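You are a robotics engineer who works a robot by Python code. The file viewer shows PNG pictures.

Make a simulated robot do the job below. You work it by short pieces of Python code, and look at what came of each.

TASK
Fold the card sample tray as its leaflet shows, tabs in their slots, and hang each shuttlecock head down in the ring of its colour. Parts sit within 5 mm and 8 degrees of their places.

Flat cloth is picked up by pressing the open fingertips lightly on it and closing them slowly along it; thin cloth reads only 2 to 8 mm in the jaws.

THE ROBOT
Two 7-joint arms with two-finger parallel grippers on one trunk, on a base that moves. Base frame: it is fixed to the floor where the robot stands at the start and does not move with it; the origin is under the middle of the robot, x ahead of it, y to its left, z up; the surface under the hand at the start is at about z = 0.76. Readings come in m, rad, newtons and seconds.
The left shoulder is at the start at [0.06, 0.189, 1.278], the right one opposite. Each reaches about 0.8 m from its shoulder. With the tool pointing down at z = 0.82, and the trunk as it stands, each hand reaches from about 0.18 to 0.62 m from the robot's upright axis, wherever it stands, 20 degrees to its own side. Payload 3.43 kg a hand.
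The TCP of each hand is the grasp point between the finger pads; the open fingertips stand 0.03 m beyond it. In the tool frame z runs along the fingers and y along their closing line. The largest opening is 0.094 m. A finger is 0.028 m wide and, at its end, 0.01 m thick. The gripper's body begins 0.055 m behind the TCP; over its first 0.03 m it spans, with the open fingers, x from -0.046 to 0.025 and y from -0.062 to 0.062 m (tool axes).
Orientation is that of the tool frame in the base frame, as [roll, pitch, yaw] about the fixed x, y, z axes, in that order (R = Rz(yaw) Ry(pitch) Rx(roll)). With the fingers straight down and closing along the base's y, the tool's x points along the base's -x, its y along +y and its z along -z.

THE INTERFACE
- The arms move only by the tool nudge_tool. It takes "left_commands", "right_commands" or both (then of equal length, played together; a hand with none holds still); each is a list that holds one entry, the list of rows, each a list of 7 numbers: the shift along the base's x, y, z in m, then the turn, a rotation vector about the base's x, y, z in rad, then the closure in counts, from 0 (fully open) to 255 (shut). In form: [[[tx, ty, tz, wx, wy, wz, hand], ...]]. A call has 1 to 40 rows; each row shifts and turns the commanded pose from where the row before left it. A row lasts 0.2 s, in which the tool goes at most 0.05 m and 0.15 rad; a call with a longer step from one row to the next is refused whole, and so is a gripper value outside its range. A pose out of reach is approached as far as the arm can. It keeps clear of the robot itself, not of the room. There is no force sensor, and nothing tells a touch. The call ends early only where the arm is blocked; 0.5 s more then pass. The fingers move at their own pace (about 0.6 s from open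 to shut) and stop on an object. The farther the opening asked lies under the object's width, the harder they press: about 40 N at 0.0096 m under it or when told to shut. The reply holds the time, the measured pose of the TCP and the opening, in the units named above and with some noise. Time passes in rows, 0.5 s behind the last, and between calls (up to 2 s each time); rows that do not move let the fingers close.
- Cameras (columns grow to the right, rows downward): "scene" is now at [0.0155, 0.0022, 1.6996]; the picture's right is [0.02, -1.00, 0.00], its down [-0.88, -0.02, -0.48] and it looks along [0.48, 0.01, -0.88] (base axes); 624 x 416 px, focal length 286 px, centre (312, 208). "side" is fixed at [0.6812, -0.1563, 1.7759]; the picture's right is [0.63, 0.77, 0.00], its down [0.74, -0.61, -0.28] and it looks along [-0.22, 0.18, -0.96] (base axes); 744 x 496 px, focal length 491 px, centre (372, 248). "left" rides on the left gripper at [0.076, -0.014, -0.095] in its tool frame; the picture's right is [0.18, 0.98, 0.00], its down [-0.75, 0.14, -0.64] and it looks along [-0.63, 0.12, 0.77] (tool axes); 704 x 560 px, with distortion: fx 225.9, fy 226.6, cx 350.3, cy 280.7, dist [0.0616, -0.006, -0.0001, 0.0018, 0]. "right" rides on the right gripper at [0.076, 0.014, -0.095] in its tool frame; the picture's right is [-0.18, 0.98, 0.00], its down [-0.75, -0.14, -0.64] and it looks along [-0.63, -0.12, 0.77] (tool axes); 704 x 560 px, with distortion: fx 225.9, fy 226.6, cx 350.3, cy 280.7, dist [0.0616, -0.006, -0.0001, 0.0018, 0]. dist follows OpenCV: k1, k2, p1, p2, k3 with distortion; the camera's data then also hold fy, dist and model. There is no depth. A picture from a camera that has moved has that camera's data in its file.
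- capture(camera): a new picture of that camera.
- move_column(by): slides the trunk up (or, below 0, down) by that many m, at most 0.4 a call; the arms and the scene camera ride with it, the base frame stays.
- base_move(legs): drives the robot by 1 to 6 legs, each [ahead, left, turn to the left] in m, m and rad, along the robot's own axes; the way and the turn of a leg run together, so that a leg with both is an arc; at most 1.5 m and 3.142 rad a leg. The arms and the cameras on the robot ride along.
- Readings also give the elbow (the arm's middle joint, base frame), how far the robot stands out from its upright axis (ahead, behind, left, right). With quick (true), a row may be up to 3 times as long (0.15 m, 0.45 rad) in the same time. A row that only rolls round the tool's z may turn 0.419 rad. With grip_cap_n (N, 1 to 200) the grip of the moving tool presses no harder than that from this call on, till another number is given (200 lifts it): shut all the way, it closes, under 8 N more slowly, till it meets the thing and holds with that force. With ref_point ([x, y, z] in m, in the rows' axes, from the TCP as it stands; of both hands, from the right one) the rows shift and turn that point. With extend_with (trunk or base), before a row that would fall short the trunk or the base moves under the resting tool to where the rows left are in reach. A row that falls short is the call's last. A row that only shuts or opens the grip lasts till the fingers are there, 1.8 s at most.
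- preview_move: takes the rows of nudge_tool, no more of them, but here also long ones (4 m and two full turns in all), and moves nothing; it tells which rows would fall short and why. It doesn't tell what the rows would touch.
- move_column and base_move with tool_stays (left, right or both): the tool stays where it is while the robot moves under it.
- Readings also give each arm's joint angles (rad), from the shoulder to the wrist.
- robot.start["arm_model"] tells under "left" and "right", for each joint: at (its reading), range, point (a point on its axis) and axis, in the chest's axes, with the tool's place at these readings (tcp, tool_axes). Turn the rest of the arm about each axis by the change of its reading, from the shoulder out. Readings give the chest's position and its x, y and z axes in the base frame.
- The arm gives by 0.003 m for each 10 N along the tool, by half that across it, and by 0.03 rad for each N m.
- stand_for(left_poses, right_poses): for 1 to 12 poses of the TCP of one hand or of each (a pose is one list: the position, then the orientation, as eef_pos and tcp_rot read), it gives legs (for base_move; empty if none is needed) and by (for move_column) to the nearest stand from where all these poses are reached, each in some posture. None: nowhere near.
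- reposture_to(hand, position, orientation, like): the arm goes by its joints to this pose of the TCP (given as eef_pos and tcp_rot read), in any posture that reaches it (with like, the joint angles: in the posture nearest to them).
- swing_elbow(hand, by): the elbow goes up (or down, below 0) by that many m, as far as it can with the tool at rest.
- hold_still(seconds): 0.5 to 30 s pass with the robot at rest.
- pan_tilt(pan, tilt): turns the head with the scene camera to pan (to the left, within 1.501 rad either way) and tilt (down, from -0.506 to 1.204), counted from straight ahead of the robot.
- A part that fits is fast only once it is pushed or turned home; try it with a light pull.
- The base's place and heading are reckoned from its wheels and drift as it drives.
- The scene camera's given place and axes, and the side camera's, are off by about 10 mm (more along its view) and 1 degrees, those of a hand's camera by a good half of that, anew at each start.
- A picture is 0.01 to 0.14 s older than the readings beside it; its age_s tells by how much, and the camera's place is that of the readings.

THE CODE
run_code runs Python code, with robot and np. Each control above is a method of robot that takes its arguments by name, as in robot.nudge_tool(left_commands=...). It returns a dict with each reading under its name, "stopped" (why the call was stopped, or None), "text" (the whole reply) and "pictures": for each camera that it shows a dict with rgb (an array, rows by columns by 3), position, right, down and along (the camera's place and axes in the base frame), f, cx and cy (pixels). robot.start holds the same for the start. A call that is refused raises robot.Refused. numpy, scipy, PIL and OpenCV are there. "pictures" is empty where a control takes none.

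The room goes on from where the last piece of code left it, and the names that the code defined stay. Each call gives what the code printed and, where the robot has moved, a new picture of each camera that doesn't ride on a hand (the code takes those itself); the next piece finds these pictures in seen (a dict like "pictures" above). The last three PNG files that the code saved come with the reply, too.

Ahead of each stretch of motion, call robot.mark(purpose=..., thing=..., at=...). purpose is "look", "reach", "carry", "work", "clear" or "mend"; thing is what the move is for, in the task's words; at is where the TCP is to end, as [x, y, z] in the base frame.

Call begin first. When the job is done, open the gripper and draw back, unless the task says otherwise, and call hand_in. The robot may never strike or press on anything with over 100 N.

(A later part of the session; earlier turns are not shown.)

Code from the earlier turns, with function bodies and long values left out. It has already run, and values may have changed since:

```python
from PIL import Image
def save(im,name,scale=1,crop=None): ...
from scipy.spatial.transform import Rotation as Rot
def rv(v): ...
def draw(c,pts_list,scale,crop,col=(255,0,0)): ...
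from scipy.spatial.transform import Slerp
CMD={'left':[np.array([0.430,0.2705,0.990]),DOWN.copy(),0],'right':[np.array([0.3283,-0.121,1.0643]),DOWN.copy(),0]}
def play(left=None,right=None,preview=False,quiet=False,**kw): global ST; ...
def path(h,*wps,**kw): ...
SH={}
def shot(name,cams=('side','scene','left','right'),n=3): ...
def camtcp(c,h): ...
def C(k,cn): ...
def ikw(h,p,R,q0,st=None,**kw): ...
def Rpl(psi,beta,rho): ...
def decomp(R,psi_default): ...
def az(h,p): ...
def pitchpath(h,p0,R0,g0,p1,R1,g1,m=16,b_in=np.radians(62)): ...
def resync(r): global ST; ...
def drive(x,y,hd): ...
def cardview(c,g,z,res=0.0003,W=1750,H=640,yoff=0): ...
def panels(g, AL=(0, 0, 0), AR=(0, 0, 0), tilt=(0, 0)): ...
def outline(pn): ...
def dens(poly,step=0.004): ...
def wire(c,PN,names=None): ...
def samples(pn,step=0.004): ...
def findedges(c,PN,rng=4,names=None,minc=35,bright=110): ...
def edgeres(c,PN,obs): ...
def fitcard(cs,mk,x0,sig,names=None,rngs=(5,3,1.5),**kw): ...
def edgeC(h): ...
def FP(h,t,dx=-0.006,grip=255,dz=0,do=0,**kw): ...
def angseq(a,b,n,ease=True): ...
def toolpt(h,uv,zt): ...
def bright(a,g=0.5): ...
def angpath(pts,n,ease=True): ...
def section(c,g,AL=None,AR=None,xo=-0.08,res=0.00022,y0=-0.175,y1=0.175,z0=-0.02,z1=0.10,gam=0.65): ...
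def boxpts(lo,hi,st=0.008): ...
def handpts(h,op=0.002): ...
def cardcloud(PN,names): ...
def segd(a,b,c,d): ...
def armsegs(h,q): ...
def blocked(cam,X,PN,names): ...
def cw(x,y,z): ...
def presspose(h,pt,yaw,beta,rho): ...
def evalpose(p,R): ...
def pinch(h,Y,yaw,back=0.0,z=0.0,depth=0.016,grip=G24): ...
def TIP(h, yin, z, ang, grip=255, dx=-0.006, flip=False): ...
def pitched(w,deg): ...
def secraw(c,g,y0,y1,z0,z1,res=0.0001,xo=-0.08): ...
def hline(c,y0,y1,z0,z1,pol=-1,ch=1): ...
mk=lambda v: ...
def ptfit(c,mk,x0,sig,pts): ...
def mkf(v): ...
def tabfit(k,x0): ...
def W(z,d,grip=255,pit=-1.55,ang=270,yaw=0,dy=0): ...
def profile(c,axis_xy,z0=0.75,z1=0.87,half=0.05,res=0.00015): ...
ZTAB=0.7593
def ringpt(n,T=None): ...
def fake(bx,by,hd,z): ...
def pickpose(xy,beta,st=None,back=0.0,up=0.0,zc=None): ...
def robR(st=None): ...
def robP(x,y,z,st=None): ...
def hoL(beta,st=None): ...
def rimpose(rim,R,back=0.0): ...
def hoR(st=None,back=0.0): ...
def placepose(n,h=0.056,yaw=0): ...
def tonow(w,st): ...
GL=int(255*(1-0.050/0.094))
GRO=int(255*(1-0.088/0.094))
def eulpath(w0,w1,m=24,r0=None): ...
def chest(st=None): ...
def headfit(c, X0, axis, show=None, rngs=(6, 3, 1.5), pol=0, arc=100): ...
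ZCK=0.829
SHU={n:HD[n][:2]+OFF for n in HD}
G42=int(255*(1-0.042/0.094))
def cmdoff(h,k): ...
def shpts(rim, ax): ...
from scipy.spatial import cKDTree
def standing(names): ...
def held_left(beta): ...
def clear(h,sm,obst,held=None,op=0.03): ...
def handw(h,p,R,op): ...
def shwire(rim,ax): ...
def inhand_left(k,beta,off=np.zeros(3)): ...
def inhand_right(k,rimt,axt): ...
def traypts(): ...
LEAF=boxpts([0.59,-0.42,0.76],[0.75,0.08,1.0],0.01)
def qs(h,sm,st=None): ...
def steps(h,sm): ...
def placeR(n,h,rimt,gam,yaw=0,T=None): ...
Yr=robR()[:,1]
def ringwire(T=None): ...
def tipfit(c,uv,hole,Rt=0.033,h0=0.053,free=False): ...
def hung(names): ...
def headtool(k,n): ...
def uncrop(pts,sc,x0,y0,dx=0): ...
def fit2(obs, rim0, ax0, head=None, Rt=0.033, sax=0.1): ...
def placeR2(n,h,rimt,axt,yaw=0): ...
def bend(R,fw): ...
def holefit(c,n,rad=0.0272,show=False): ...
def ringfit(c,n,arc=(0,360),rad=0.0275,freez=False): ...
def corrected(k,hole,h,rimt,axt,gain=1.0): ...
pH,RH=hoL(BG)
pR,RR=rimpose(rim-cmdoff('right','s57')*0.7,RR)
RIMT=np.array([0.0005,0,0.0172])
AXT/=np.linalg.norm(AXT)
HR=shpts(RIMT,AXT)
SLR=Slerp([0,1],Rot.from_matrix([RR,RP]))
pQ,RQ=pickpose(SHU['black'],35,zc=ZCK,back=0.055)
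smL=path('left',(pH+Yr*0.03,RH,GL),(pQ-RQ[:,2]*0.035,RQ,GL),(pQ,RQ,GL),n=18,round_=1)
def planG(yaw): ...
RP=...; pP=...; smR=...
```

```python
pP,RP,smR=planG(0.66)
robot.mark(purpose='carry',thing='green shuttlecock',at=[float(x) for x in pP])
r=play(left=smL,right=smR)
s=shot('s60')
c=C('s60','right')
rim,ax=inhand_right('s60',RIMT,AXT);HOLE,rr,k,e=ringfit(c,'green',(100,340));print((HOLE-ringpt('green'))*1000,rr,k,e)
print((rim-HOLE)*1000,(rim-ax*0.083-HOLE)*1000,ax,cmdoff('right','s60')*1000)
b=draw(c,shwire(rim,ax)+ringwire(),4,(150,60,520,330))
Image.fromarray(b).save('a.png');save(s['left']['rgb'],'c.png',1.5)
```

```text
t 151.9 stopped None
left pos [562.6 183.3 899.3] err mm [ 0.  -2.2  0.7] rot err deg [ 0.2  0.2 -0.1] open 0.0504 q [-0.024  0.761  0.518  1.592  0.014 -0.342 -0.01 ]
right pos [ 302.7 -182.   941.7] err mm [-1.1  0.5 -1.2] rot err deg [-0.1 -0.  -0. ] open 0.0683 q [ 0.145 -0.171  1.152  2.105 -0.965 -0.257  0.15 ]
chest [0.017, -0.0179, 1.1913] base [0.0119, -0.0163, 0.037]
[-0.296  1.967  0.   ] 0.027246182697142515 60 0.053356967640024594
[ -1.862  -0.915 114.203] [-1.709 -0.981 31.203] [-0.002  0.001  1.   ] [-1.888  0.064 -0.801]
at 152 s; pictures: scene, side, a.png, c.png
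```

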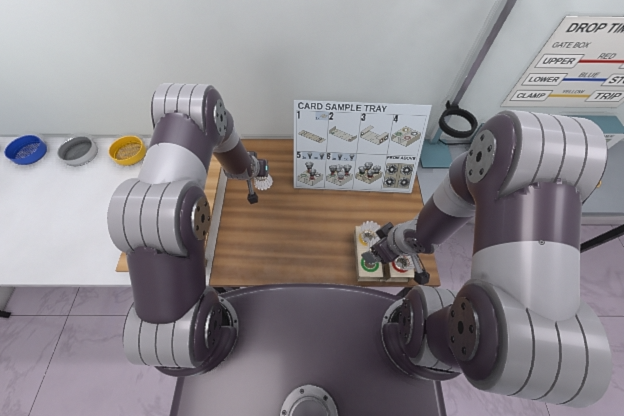

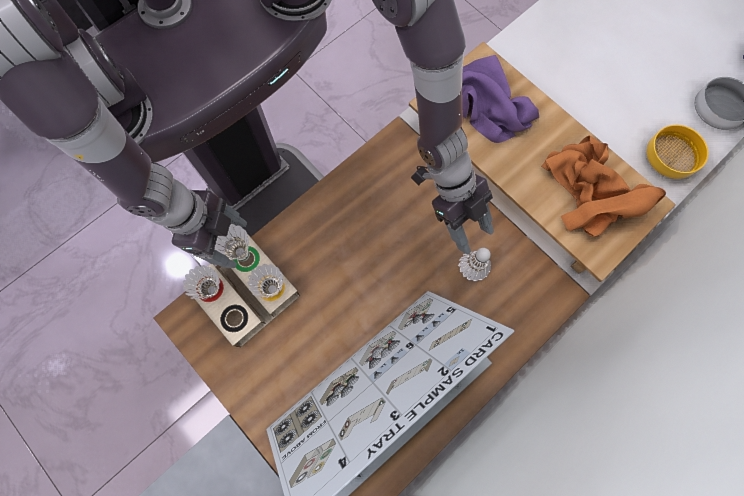

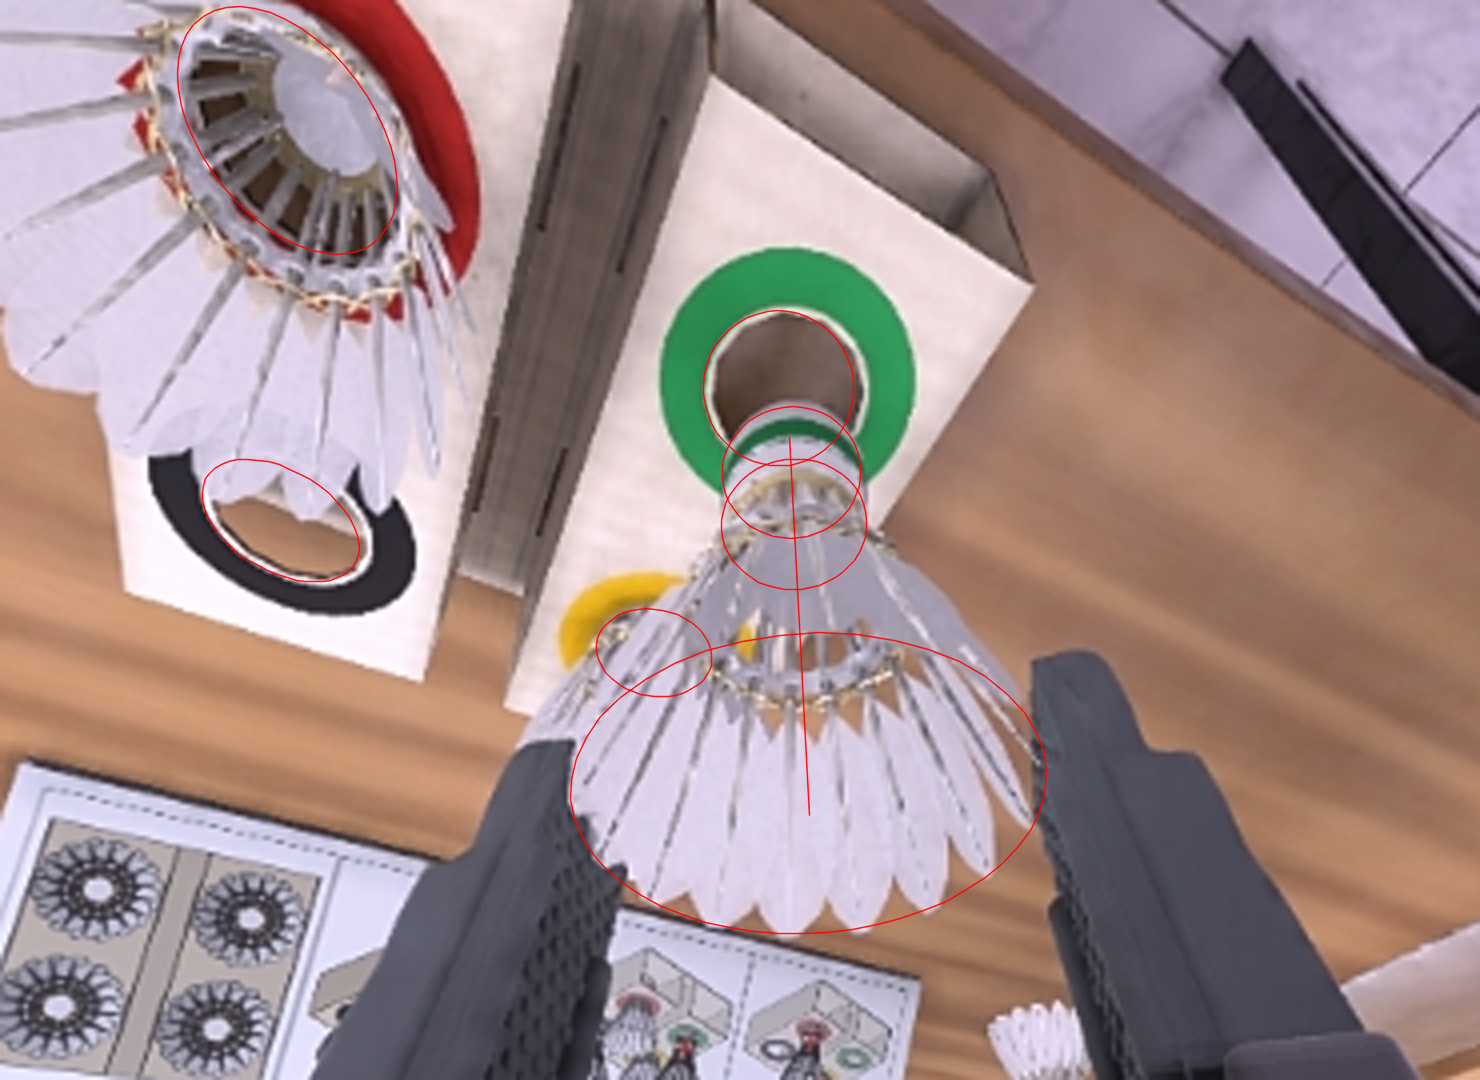

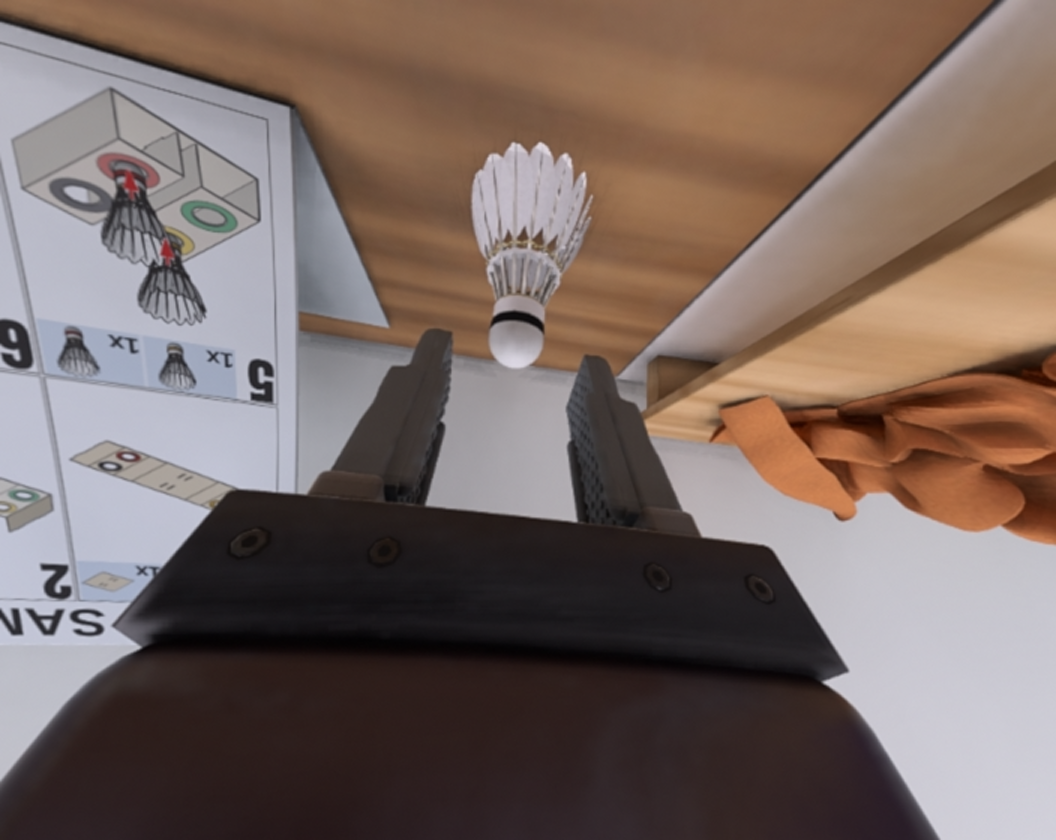

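```python
d=np.array([0.0017,0.0009,0])
p3=pP+d-[0,0,0.058]
sm=path('right',(pP+d-[0,0,0.008],RP,255),(p3,RP,255),n=8)
robot.mark(purpose='carry',thing='green shuttlecock',at=[float(x) for x in p3])
r=play(right=sm)
s=shot('s61',cams=('left','right','side'))
c=C('s61','right')
rim,ax=inhand_right('s61',RIMT,AXT);H2,rr,k,e=ringfit(c,'green',(140,300));print((H2-ringpt('green'))*1000,rr,k,e)
print((rim-H2)*1000,(rim-ax*0.055-H2)*1000,ax,cmdoff('right','s61')*1000)
Image.fromarray(draw(c,shwire(rim,ax),4,(150,100,480,330))).save('a.png');save(s['side']['rgb'],'b.png',7,(170,210,320,350))
```

```text
t 153.9 stopped None
left pos [562.2 183.5 899.4] err mm [-0.4 -2.   0.8] rot err deg [ 0.2 -0.1 -0.1] open 0.0504 q [-0.024  0.773  0.522  1.585  0.014 -0.351 -0.01 ]
right pos [ 305.5 -182.7  885.9] err mm [-0.  -1.1  1. ] rot err deg [-0.1  0.  -0.1] open 0.0683 q [ 0.143 -0.044  1.398  1.84  -0.7   -0.33  -0.124]
chest [0.0181, -0.0154, 1.1964] base [0.0119, -0.0163, 0.037]
[1.214 2.395 0.   ] 0.027312954474734905 60 0.03033238459115503
[-0.357 -1.153 58.677] [-0.315 -1.226  3.677] [-0.001  0.001  1.   ] [-0.56  -0.63   1.678]
at 154 s; pictures: scene, side, a.png, b.png
```

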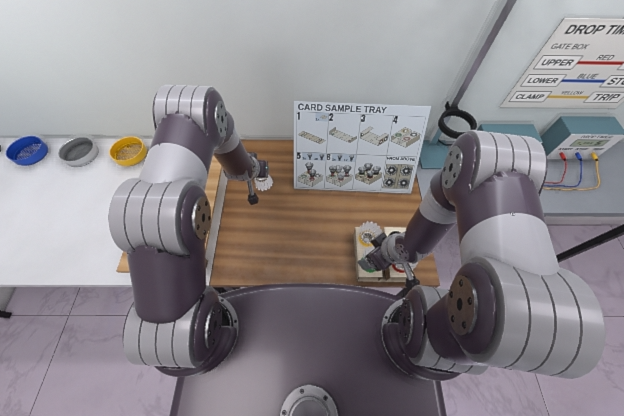

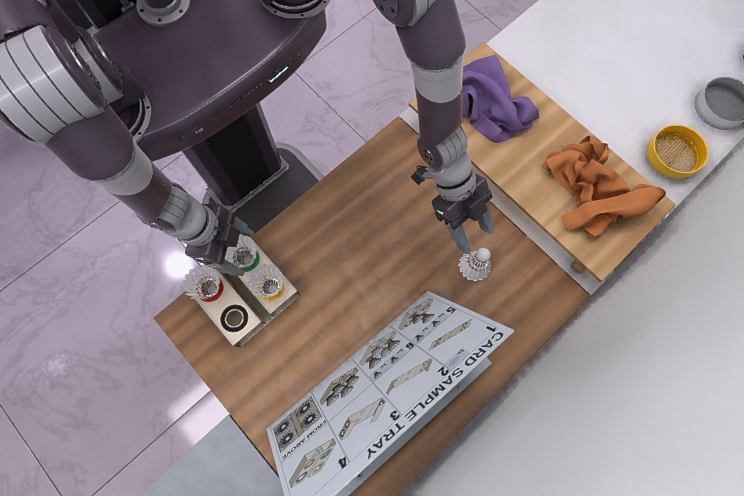

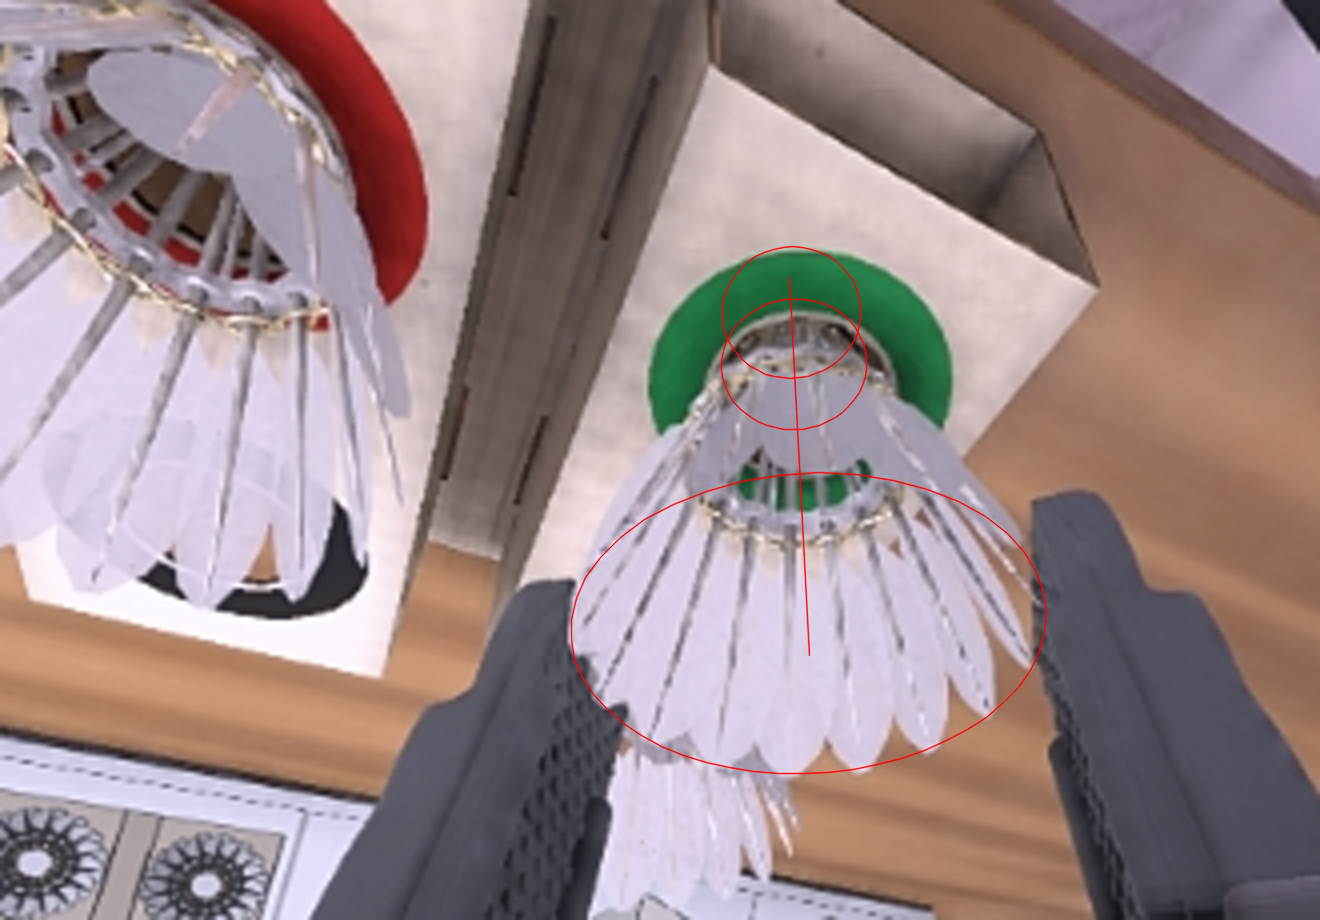

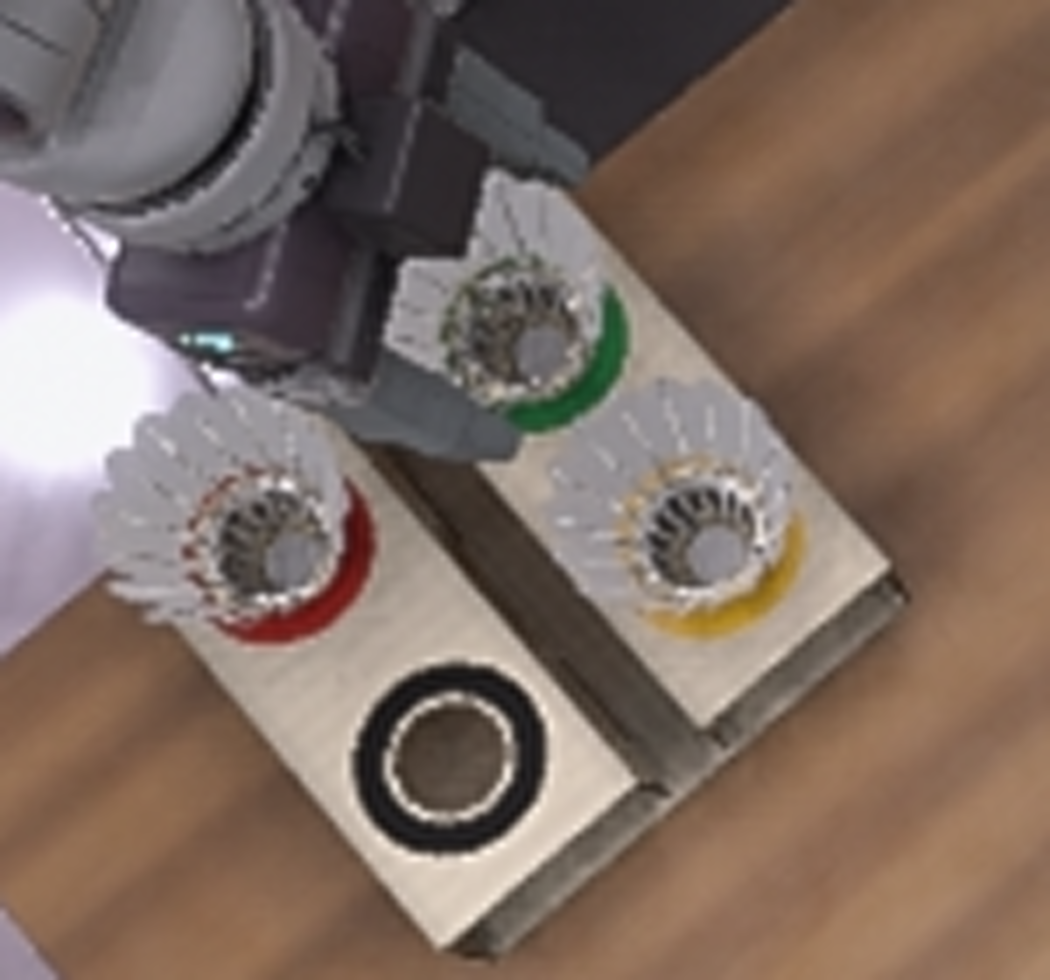

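```python
G78=int(255*(1-0.078/0.094))
p4=p3+[0.0002,0.0009,-0.0028]
robot.mark(purpose='clear',thing='green shuttlecock',at=[float(x) for x in p4])
r=play(right=[(p4,RP,255),(p4,RP,255),(p4,RP,G78)])
s=shot('s62')
c=C('s62','right');H2,rr,k,e=ringfit(c,'green',(140,300));rim,ax=inhand_right('s62',RIMT,AXT);print((H2-ringpt('green'))*1000,(rim-H2)*1000)
Image.fromarray(draw(c,[],7,(270,150,440,310))).save('a.png');save(s['side']['rgb'],'b.png',7,(170,210,320,350))
XG=[headtool(k,'black') for k in ['s60','s61','s62']]
```

```text
t 154.7 stopped None
left pos [562.2 183.5 899.4] err mm [-0.4 -2.   0.8] rot err deg [ 0.2 -0.1 -0.1] open 0.0504 q [-0.024  0.775  0.522  1.585  0.014 -0.351 -0.01 ]
right pos [ 303.1 -182.6  882.6] err mm [-2.6 -1.9  0.5] rot err deg [-0.1  0.1 -0. ] open 0.0784 q [ 0.14  -0.037  1.41   1.824 -0.691 -0.332 -0.131]
chest [0.0181, -0.0155, 1.1964] base [0.0119, -0.0163, 0.037]
[-0.281  1.883  0.   ] [-0.782 -0.769 55.635]
s60 [605.532 185.943 845.597] 41 0.03 [611.592 186.498 842.3  ] tool [-5.018  0.675 66.7  ] [-8.113  1.083 72.876] off [ 0.71  -1.309 -1.183]
s61 [605.137 185.944 845.556] 41 0.03 [611.122 186.484 842.3  ] tool [-4.878  0.452 66.891] [-7.928  0.845 72.996] off [ 0.251 -1.093 -1.038]
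s62 [605.614 185.935 845.355] 41 0.01 [611.233 186.443 842.3  ] tool [-5.156  0.525 67.332] [-8.02   0.895 73.061] off [ 0.251 -1.192 -1.038]
at 155 s; pictures: scene, side, a.png, b.png
```

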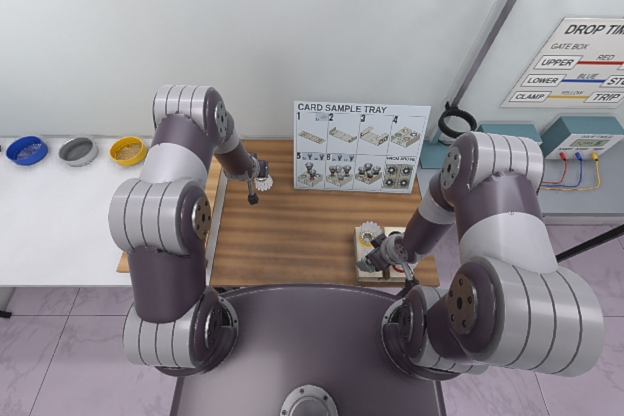

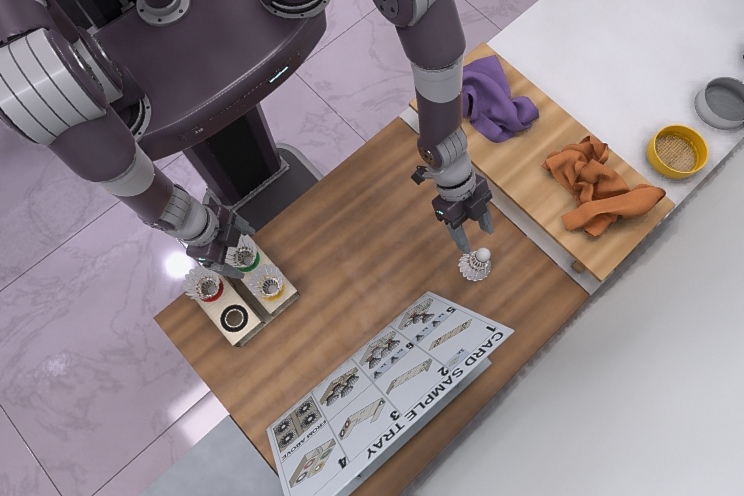

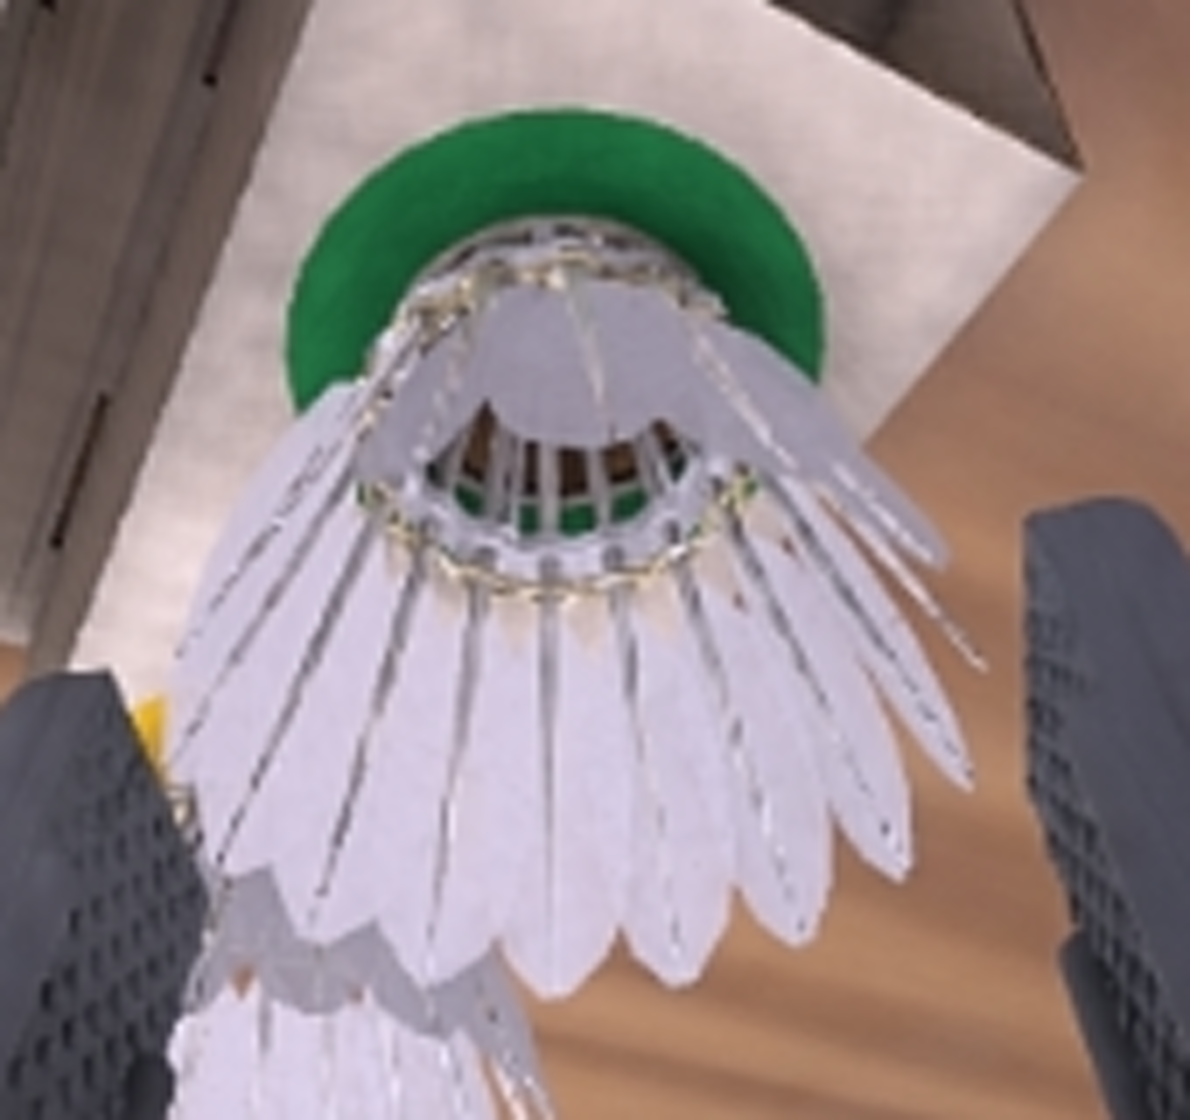

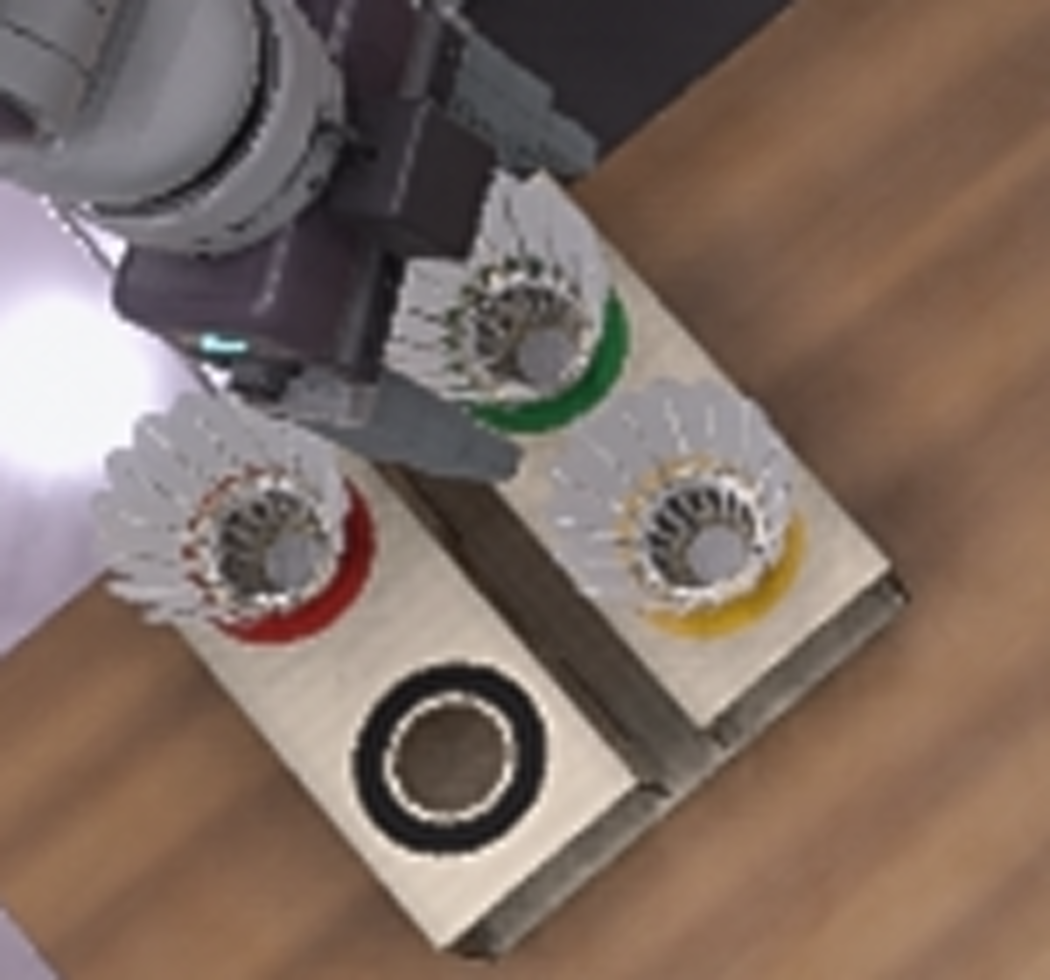

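```python
u=uncrop([(215,880),(312,942),(428,985),(553,997),(680,988),(800,945),(902,880),(972,790),(988,670),(945,568)],7,270,150)
print('green',tipfit(C('s62','right'),u,H2))
SHU['black']=np.array([0.6108,0.1864])
GAM=18
pw,Rw=hoR(back=0.05)
SLR=Slerp([0,1],Rot.from_matrix([RP,Rw]))
smR=path('right',(p4+[0,0,0.04],RP,G78),(np.array([0.33,-0.165,0.966]),SLR(0.35).as_matrix(),GRO),(pw,Rw,GRO),w=0.13,v=0.03,round_=1)
print(len(smR),steps('right',smR),clear('right',smR,hung(['yellow','red','green']),op=0.082));print(qs('right',smR)[::2])
pK,RK=pickpose(SHU['black'],35,zc=ZCK);pK=pK-np.array([0.0003,-0.001,-0.0003])
smL=path('left',(pK,RK,G42),n=6)
print(pK,pK-pQ,RK[:,2]*0.055)
play(left=smL,right=smR,preview=True)
ax0=np.array([-np.sin(np.radians(19)),0,-np.cos(np.radians(19))])
for yaw in (0,0.3,0.5,0.6,0.7):
    p_,R_=placeR2('black',0.055,RIMT,ax0,yaw);print(yaw,clear('right',[(p_,R_,0)],hung(['yellow','red','green']),op=0.078),np.round(ikw('right',p_,R_,[0.2,0.4,0.7,2.1,-0.7,-0.4,0.2])[0],2))
```

```text
green (array([-3.022, -1.204, 55.432]), np.float64(3.3582991122141017), np.float64(0.8926757340515821), np.float64(0.033))
17 (np.float64(0.017), np.float64(0.122)) [ 6. 16. 27. 34. 37. 42. 45. 46. 45. 45. 46. 48. 48. 50. 52. 51. 51.]
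[[ 0.14 -0.04  1.36  1.87 -0.72 -0.32 -0.1 ]
 [ 0.19  0.05  1.07  2.07 -0.94 -0.35  0.11]
 [ 0.33  0.32  0.71  2.2  -1.37 -0.49  0.5 ]
 [ 0.42  0.47  0.53  2.22 -1.67 -0.66  0.82]
 [ 0.46  0.61  0.47  2.14 -1.78 -0.85  1.01]
 [ 0.47  0.74  0.45  2.04 -1.8  -1.05  1.14]
 [ 0.46  0.88  0.44  1.95 -1.77 -1.24  1.24]
 [ 0.43  1.01  0.43  1.86 -1.7  -1.44  1.33]
 [ 0.4   1.08  0.43  1.82 -1.65 -1.55  1.39]]
[0.593 0.187 0.854] [ 0.031  0.002 -0.045] [ 0.032  0.001 -0.045]
PREVIEW 17 every row is in reach
0 [9.] [ 0.33  0.48  0.8   1.94 -0.27 -0.41 -0.07]
0.3 [9.] [ 0.4   0.48  0.8   1.9  -0.63 -0.37 -0.09]
0.5 [8.] [ 0.44  0.54  0.73  1.91 -0.87 -0.35 -0.08]
0.6 [12.] [ 0.45  0.57  0.68  1.92 -1.   -0.35 -0.07]
0.7 [14.] [ 0.46  0.61  0.62  1.94 -1.12 -0.34 -0.06]
at 155 s; pictures: scene, side
```

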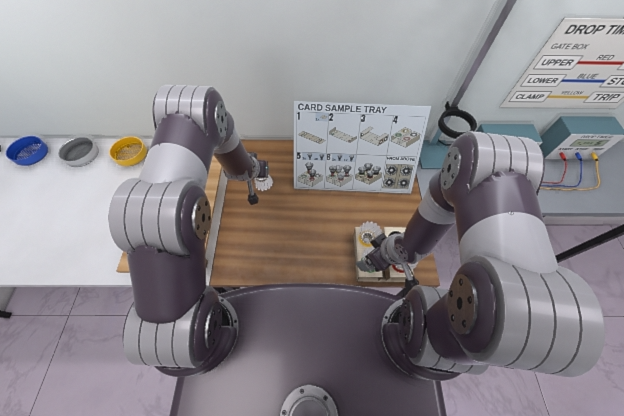

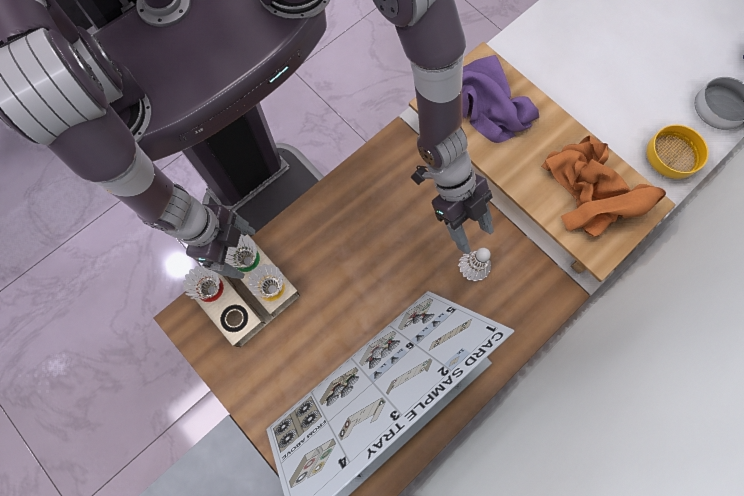

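```python
robot.mark(purpose='reach',thing='black shuttlecock',at=[float(x) for x in pK])
r=play(left=smL,right=smR)
s=shot('s63')
headtool('s63','black')
save(s['left']['rgb'],'a.png',3,(230,60,480,360));save(s['scene']['rgb'],'b.png',8,(330,190,450,300))
```

```text
t 158.6 stopped None
left pos [593.4 185.8 853.1] err mm [ 0.1 -1.3 -0.8] rot err deg [ 0.4 -0.3 -0.1] open 0.0419 q [-0.021  0.972  0.48   1.389  0.003 -0.318 -0.01 ]
right pos [ 405.  -103.3  976. ] err mm [-1.6  0.   1. ] rot err deg [ 0.1 -0.1 -0.2] open 0.0874 q [ 0.398  1.107  0.372  1.868 -1.653 -1.557  1.365]
chest [0.0176, -0.0175, 1.1975] base [0.0119, -0.0163, 0.037]
s63 [607.678 186.275 843.851] 30 0.1 [612.623 186.76  842.3  ] tool [-6.159  0.338 15.126] [-9.298  0.732 19.259] off [ 0.612 -1.404 -1.257]
at 159 s; pictures: scene, side, a.png, b.png
```

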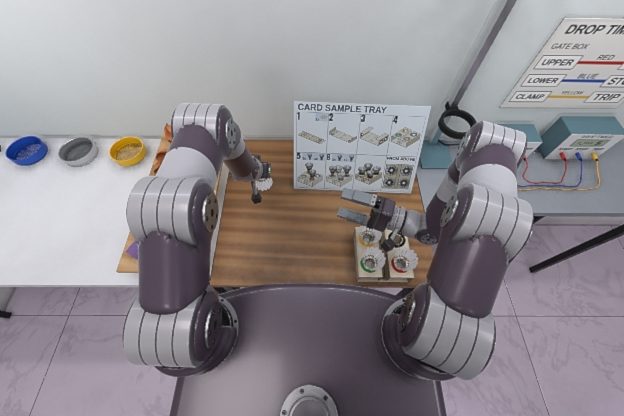

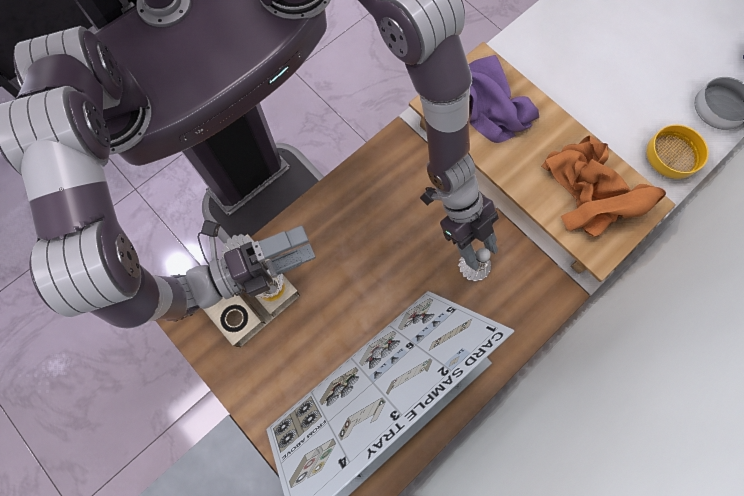

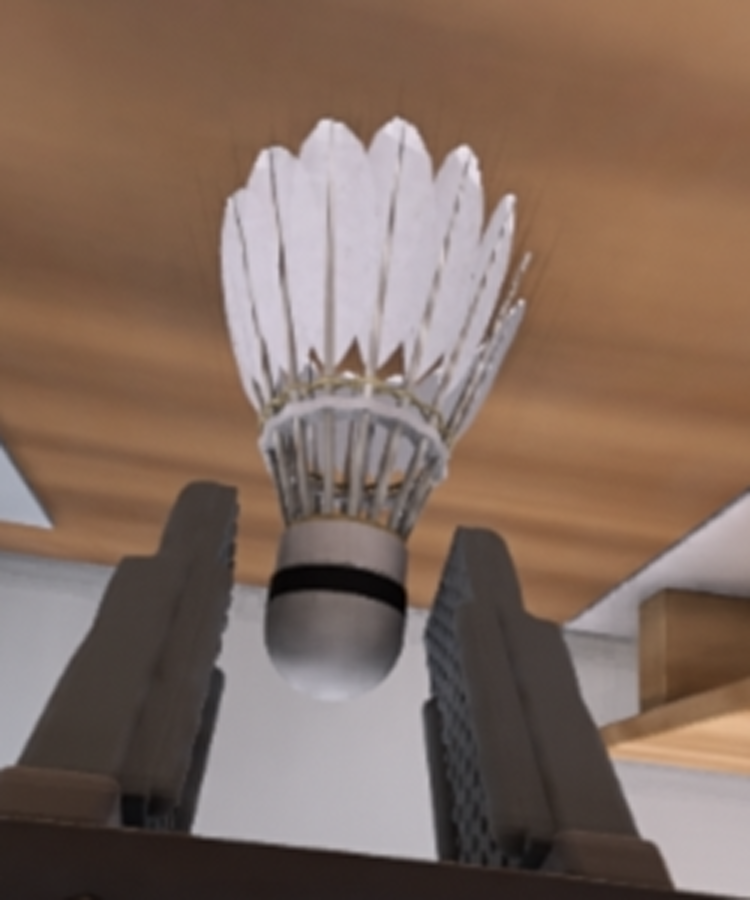

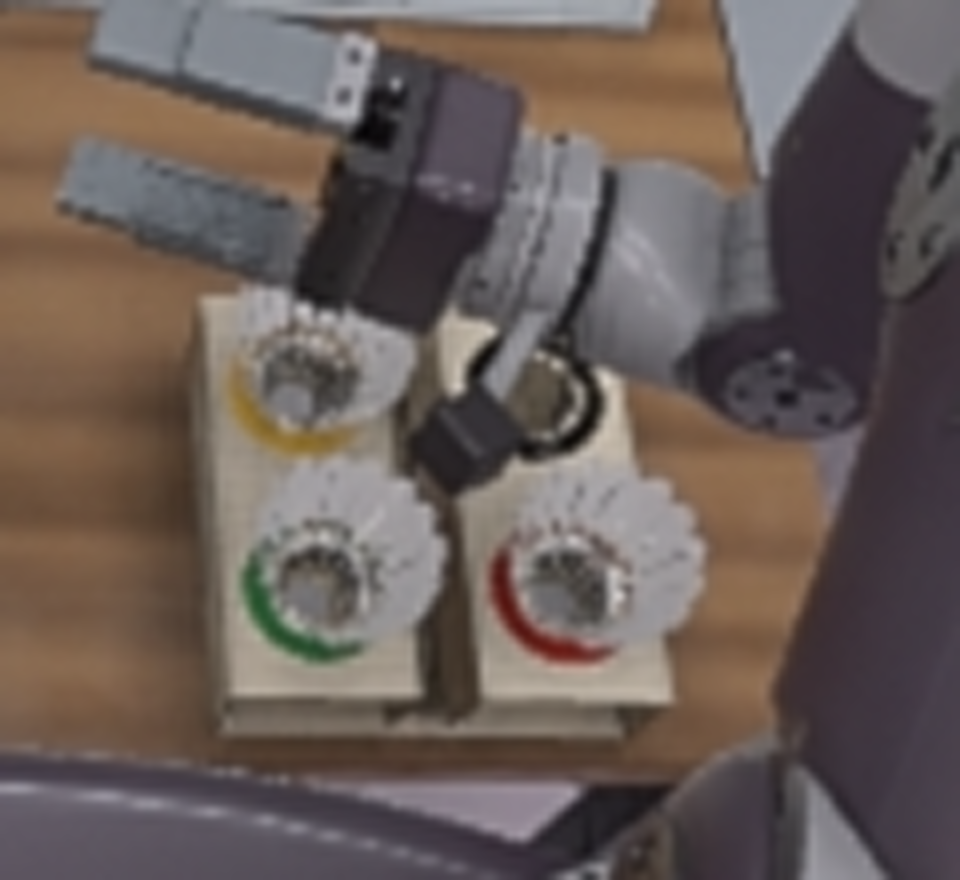

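```python
r=play(left=[(pK,RK,255)],grip_cap_n=10)
pH,RH=hoL(35)
pB,RB=pickpose((0.56,0.187),35,zc=ZCK+0.05)
smC=path('left',(pK+[0,0,0.025],RK,255),(pB,RB,255),(pH,RH,255),w=0.13,v=0.035,round_=1)
print(len(smC),steps('left',smC),[round(x[2]) for x in smC[:3]]);print(qs('left',smC)[::2])
print(clear('left',smC,LEAF,held_left(35)))
print(clear('left',smC,handw('right',*CMD['right'][:2],0.088),held_left(35)))
print([round(float((np.vstack([held_left(35),*handpts('left',0.027)])@R.T+p)[:,2].min()-ZTAB)*1000) for p,R,g in smC])
play(left=smC,preview=True)
```

```text
t 159.9 stopped None
left pos [593.7 185.9 853.1] err mm [ 0.4 -1.2 -0.8] rot err deg [-0. -0.  0.] open 0.0275 q [-0.019  0.974  0.476  1.386 -0.012 -0.309  0.009]
right pos [ 405.  -103.5  976. ] err mm [-1.6 -0.2  1. ] rot err deg [ 0.1 -0.1 -0.2] open 0.0874 q [ 0.4    1.107  0.372  1.869 -1.653 -1.557  1.363]
chest [0.0177, -0.0176, 1.1975] base [0.0119, -0.0163, 0.037]
17 (np.float64(0.026), np.float64(0.123)) [255, 255, 255]
[[-0.01  0.94  0.48  1.42 -0.02 -0.3   0.01]
 [-0.02  0.77  0.54  1.59  0.   -0.37  0.  ]
 [ 0.04  0.7   0.53  1.77 -0.41 -0.51  0.44]
 [ 0.1   0.7   0.51  1.87 -0.71 -0.7   0.76]
 [ 0.16  0.72  0.53  1.93 -0.88 -0.92  0.93]
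 [ 0.2   0.76  0.57  1.96 -1.   -1.14  1.03]
 [ 0.22  0.83  0.62  1.95 -1.09 -1.38  1.1 ]
 [ 0.21  0.92  0.67  1.92 -1.15 -1.61  1.15]
 [ 0.17  0.98  0.71  1.9  -1.17 -1.76  1.16]]
[ 53.  56.  66.  66.  53.  46.  45.  51.  63.  75.  87.  99. 110. 122. 134. 142. 148.]
[221. 220. 215. 208. 204. 197. 189. 163. 138. 115.  95.  78.  64.  54.  46.  37.  32.]
[14, 29, 43, 50, 54, 59, 65, 73, 82, 93, 105, 118, 132, 147, 159, 160, 161]
PREVIEW 17 every row is in reach
at 160 s; pictures: scene, side
```

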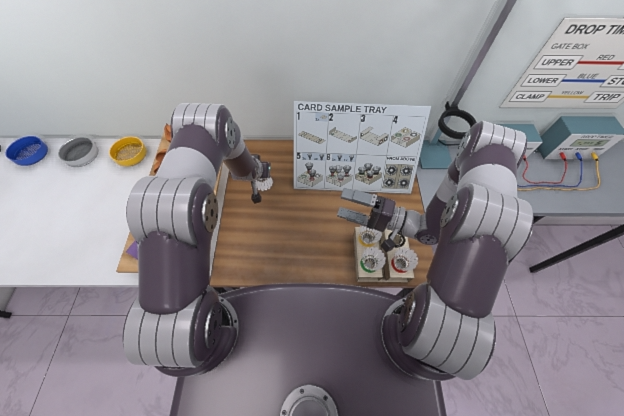

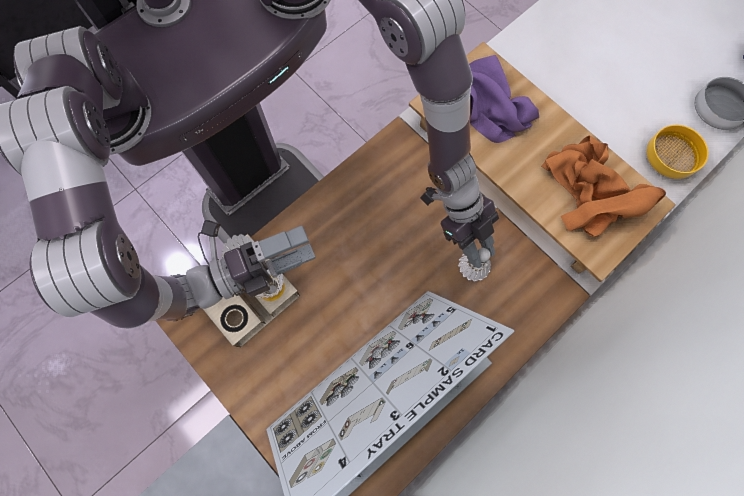

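```python
robot.mark(purpose='carry',thing='black shuttlecock',at=[float(x) for x in pH])
r=play(left=smC)
s=shot('s64',n=4)
rim,ax=inhand_left('s64',35);print(rim,ax,cmdoff('right','s64'))
a=draw(C('s64','left'),shwire(rim,ax),5,(270,90,440,310));b=draw(C('s64','right'),shwire(rim,ax),7,(280,105,410,255))
b=np.vstack([b,np.zeros((a.shape[0]-b.shape[0],b.shape[1],3),np.uint8)])
Image.fromarray(np.hstack([a,b])).save('a.png')
```

```text
t 163.8 stopped None
left pos [388.   52.1 975.3] err mm [ 0.1 -0.5  0.3] rot err deg [ 0.   0.2 -0. ] open 0.0275 q [ 0.161  0.941  0.752  1.883 -1.155 -1.756  1.173]
right pos [ 404.9 -103.3  976. ] err mm [-1.7  0.   1. ] rot err deg [ 0.1 -0.1 -0.2] open 0.0874 q [ 0.398  1.107  0.372  1.868 -1.651 -1.557  1.365]
chest [0.0171, -0.0175, 1.1975] base [0.0119, -0.0163, 0.037]
[ 0.41  -0.041  0.974] [ 0.046 -0.999 -0.002] [-0.002 -0.001  0.   ]
at 164 s; pictures: scene, side, a.png
```

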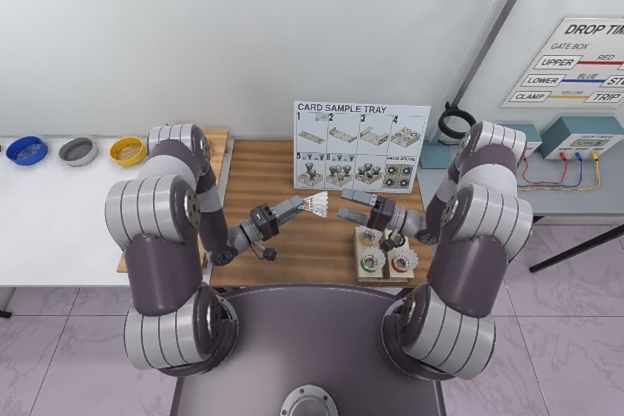

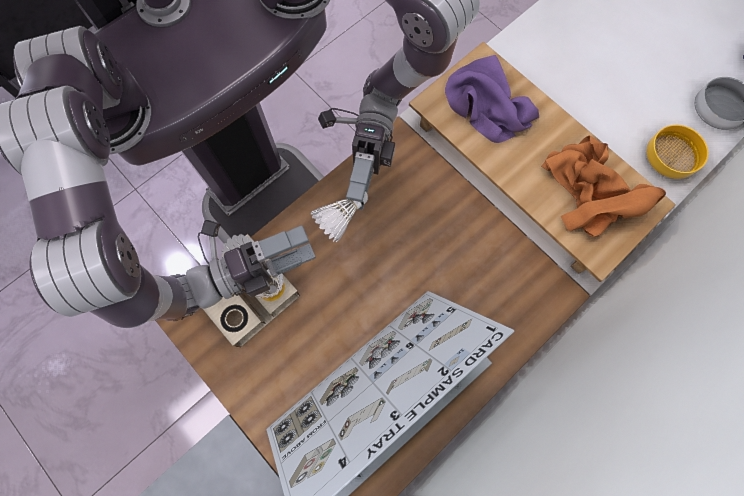

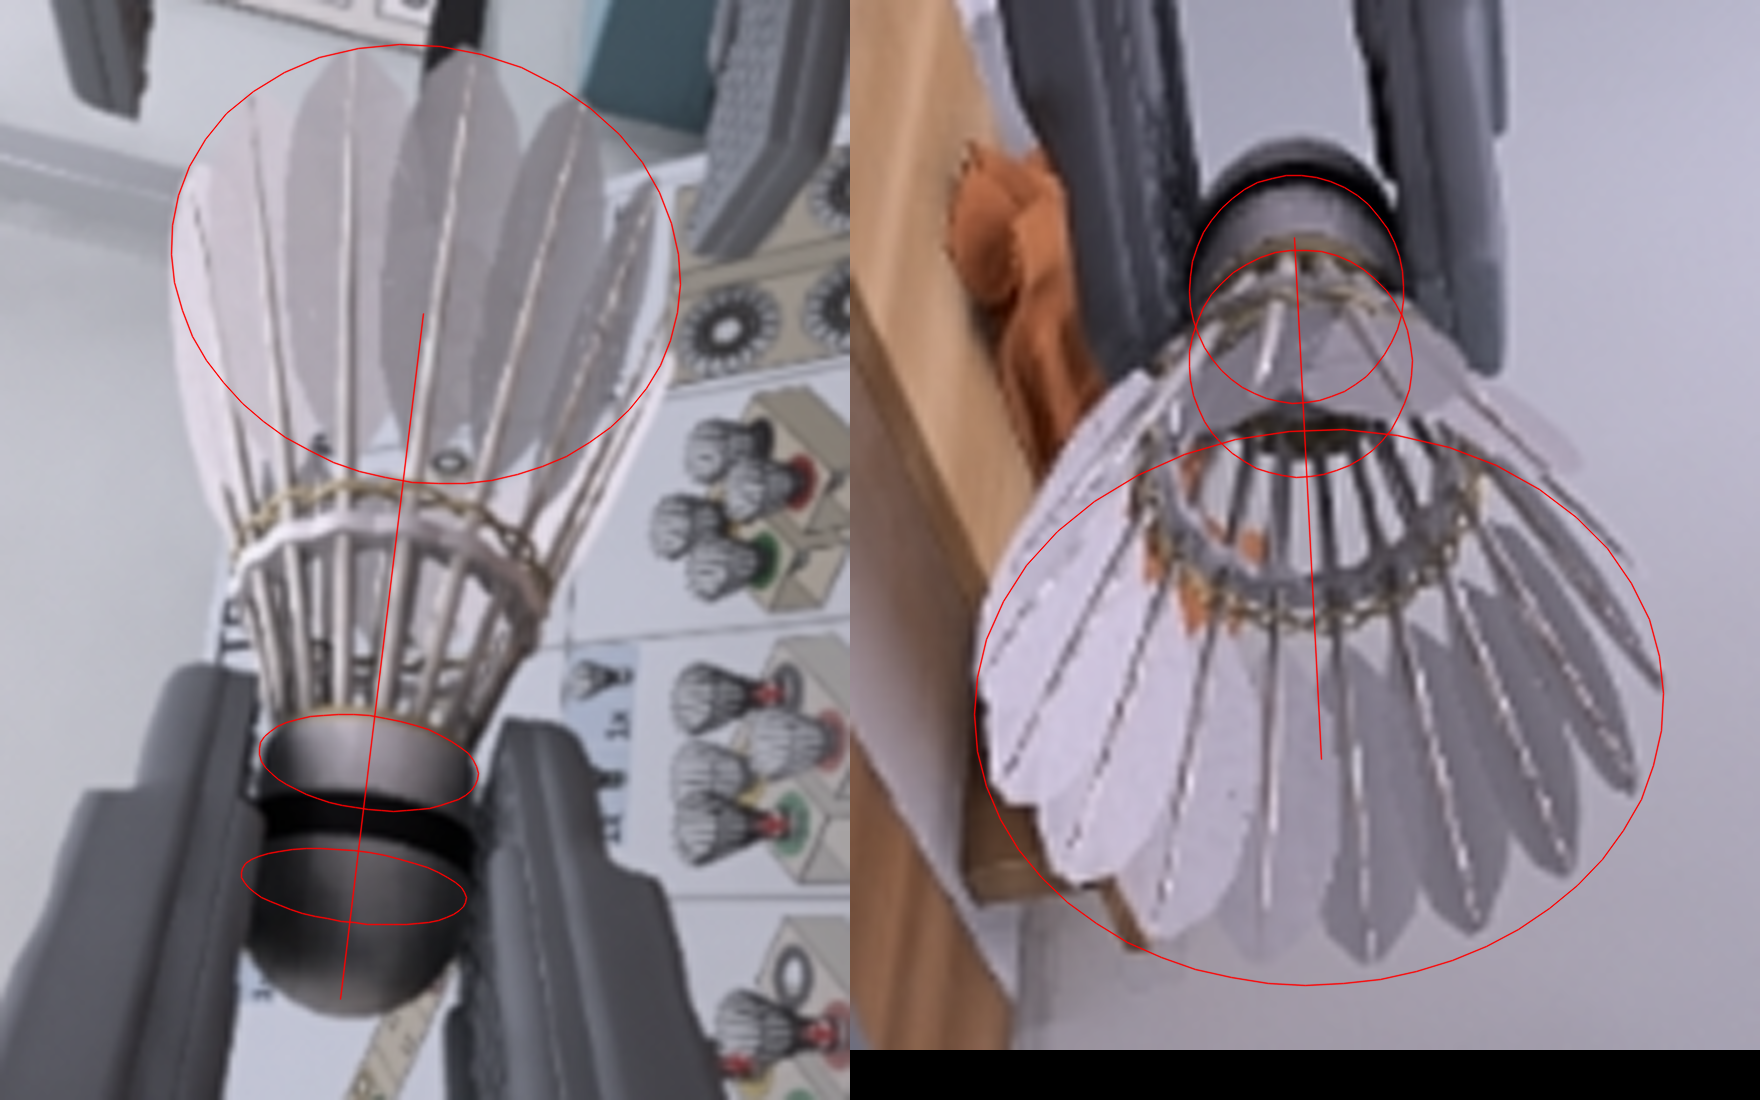

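```python
rim=rim+[-0.0018,0.001,0.0002]
_,RR=hoR()
pR,RR=rimpose(rim-cmdoff('right','s64')*0.7,RR)
sm=path('right',(pR,RR,GRO),n=5)
robot.mark(purpose='reach',thing='black shuttlecock',at=[float(x) for x in pR])
r=play(right=sm)
s=shot('s65',cams=('left','right'))
tp,tR=camtcp(SH['s65']['right'],'right');print('rim in right tool',tR.T@(rim-tp)*1000,tR.T@ax)
a=draw(C('s65','left'),shwire(rim,ax),3,(230,50,480,350));b=draw(C('s65','right'),shwire(rim,ax),3,(230,90,480,390))
Image.fromarray(np.hstack([a,b])).save('a.png')
```

```text
t 165.2 stopped None
left pos [388.2  52.3 975.2] err mm [ 0.3 -0.3  0.2] rot err deg [ 0.   0.2 -0. ] open 0.0275 q [ 0.161  0.942  0.752  1.881 -1.155 -1.754  1.173]
right pos [402.6 -55.9 974.2] err mm [-1.9  1.   0.6] rot err deg [ 0.2  0.  -0.2] open 0.0874 q [ 0.232  1.1    0.401  1.895 -1.491 -1.595  1.314]
chest [0.0172, -0.0173, 1.1975] base [0.0119, -0.0163, 0.037]
rim in right tool [ 0.204 -0.325 16.777] [-0.314  0.001 -0.949]
at 165 s; pictures: scene, side, a.png
```

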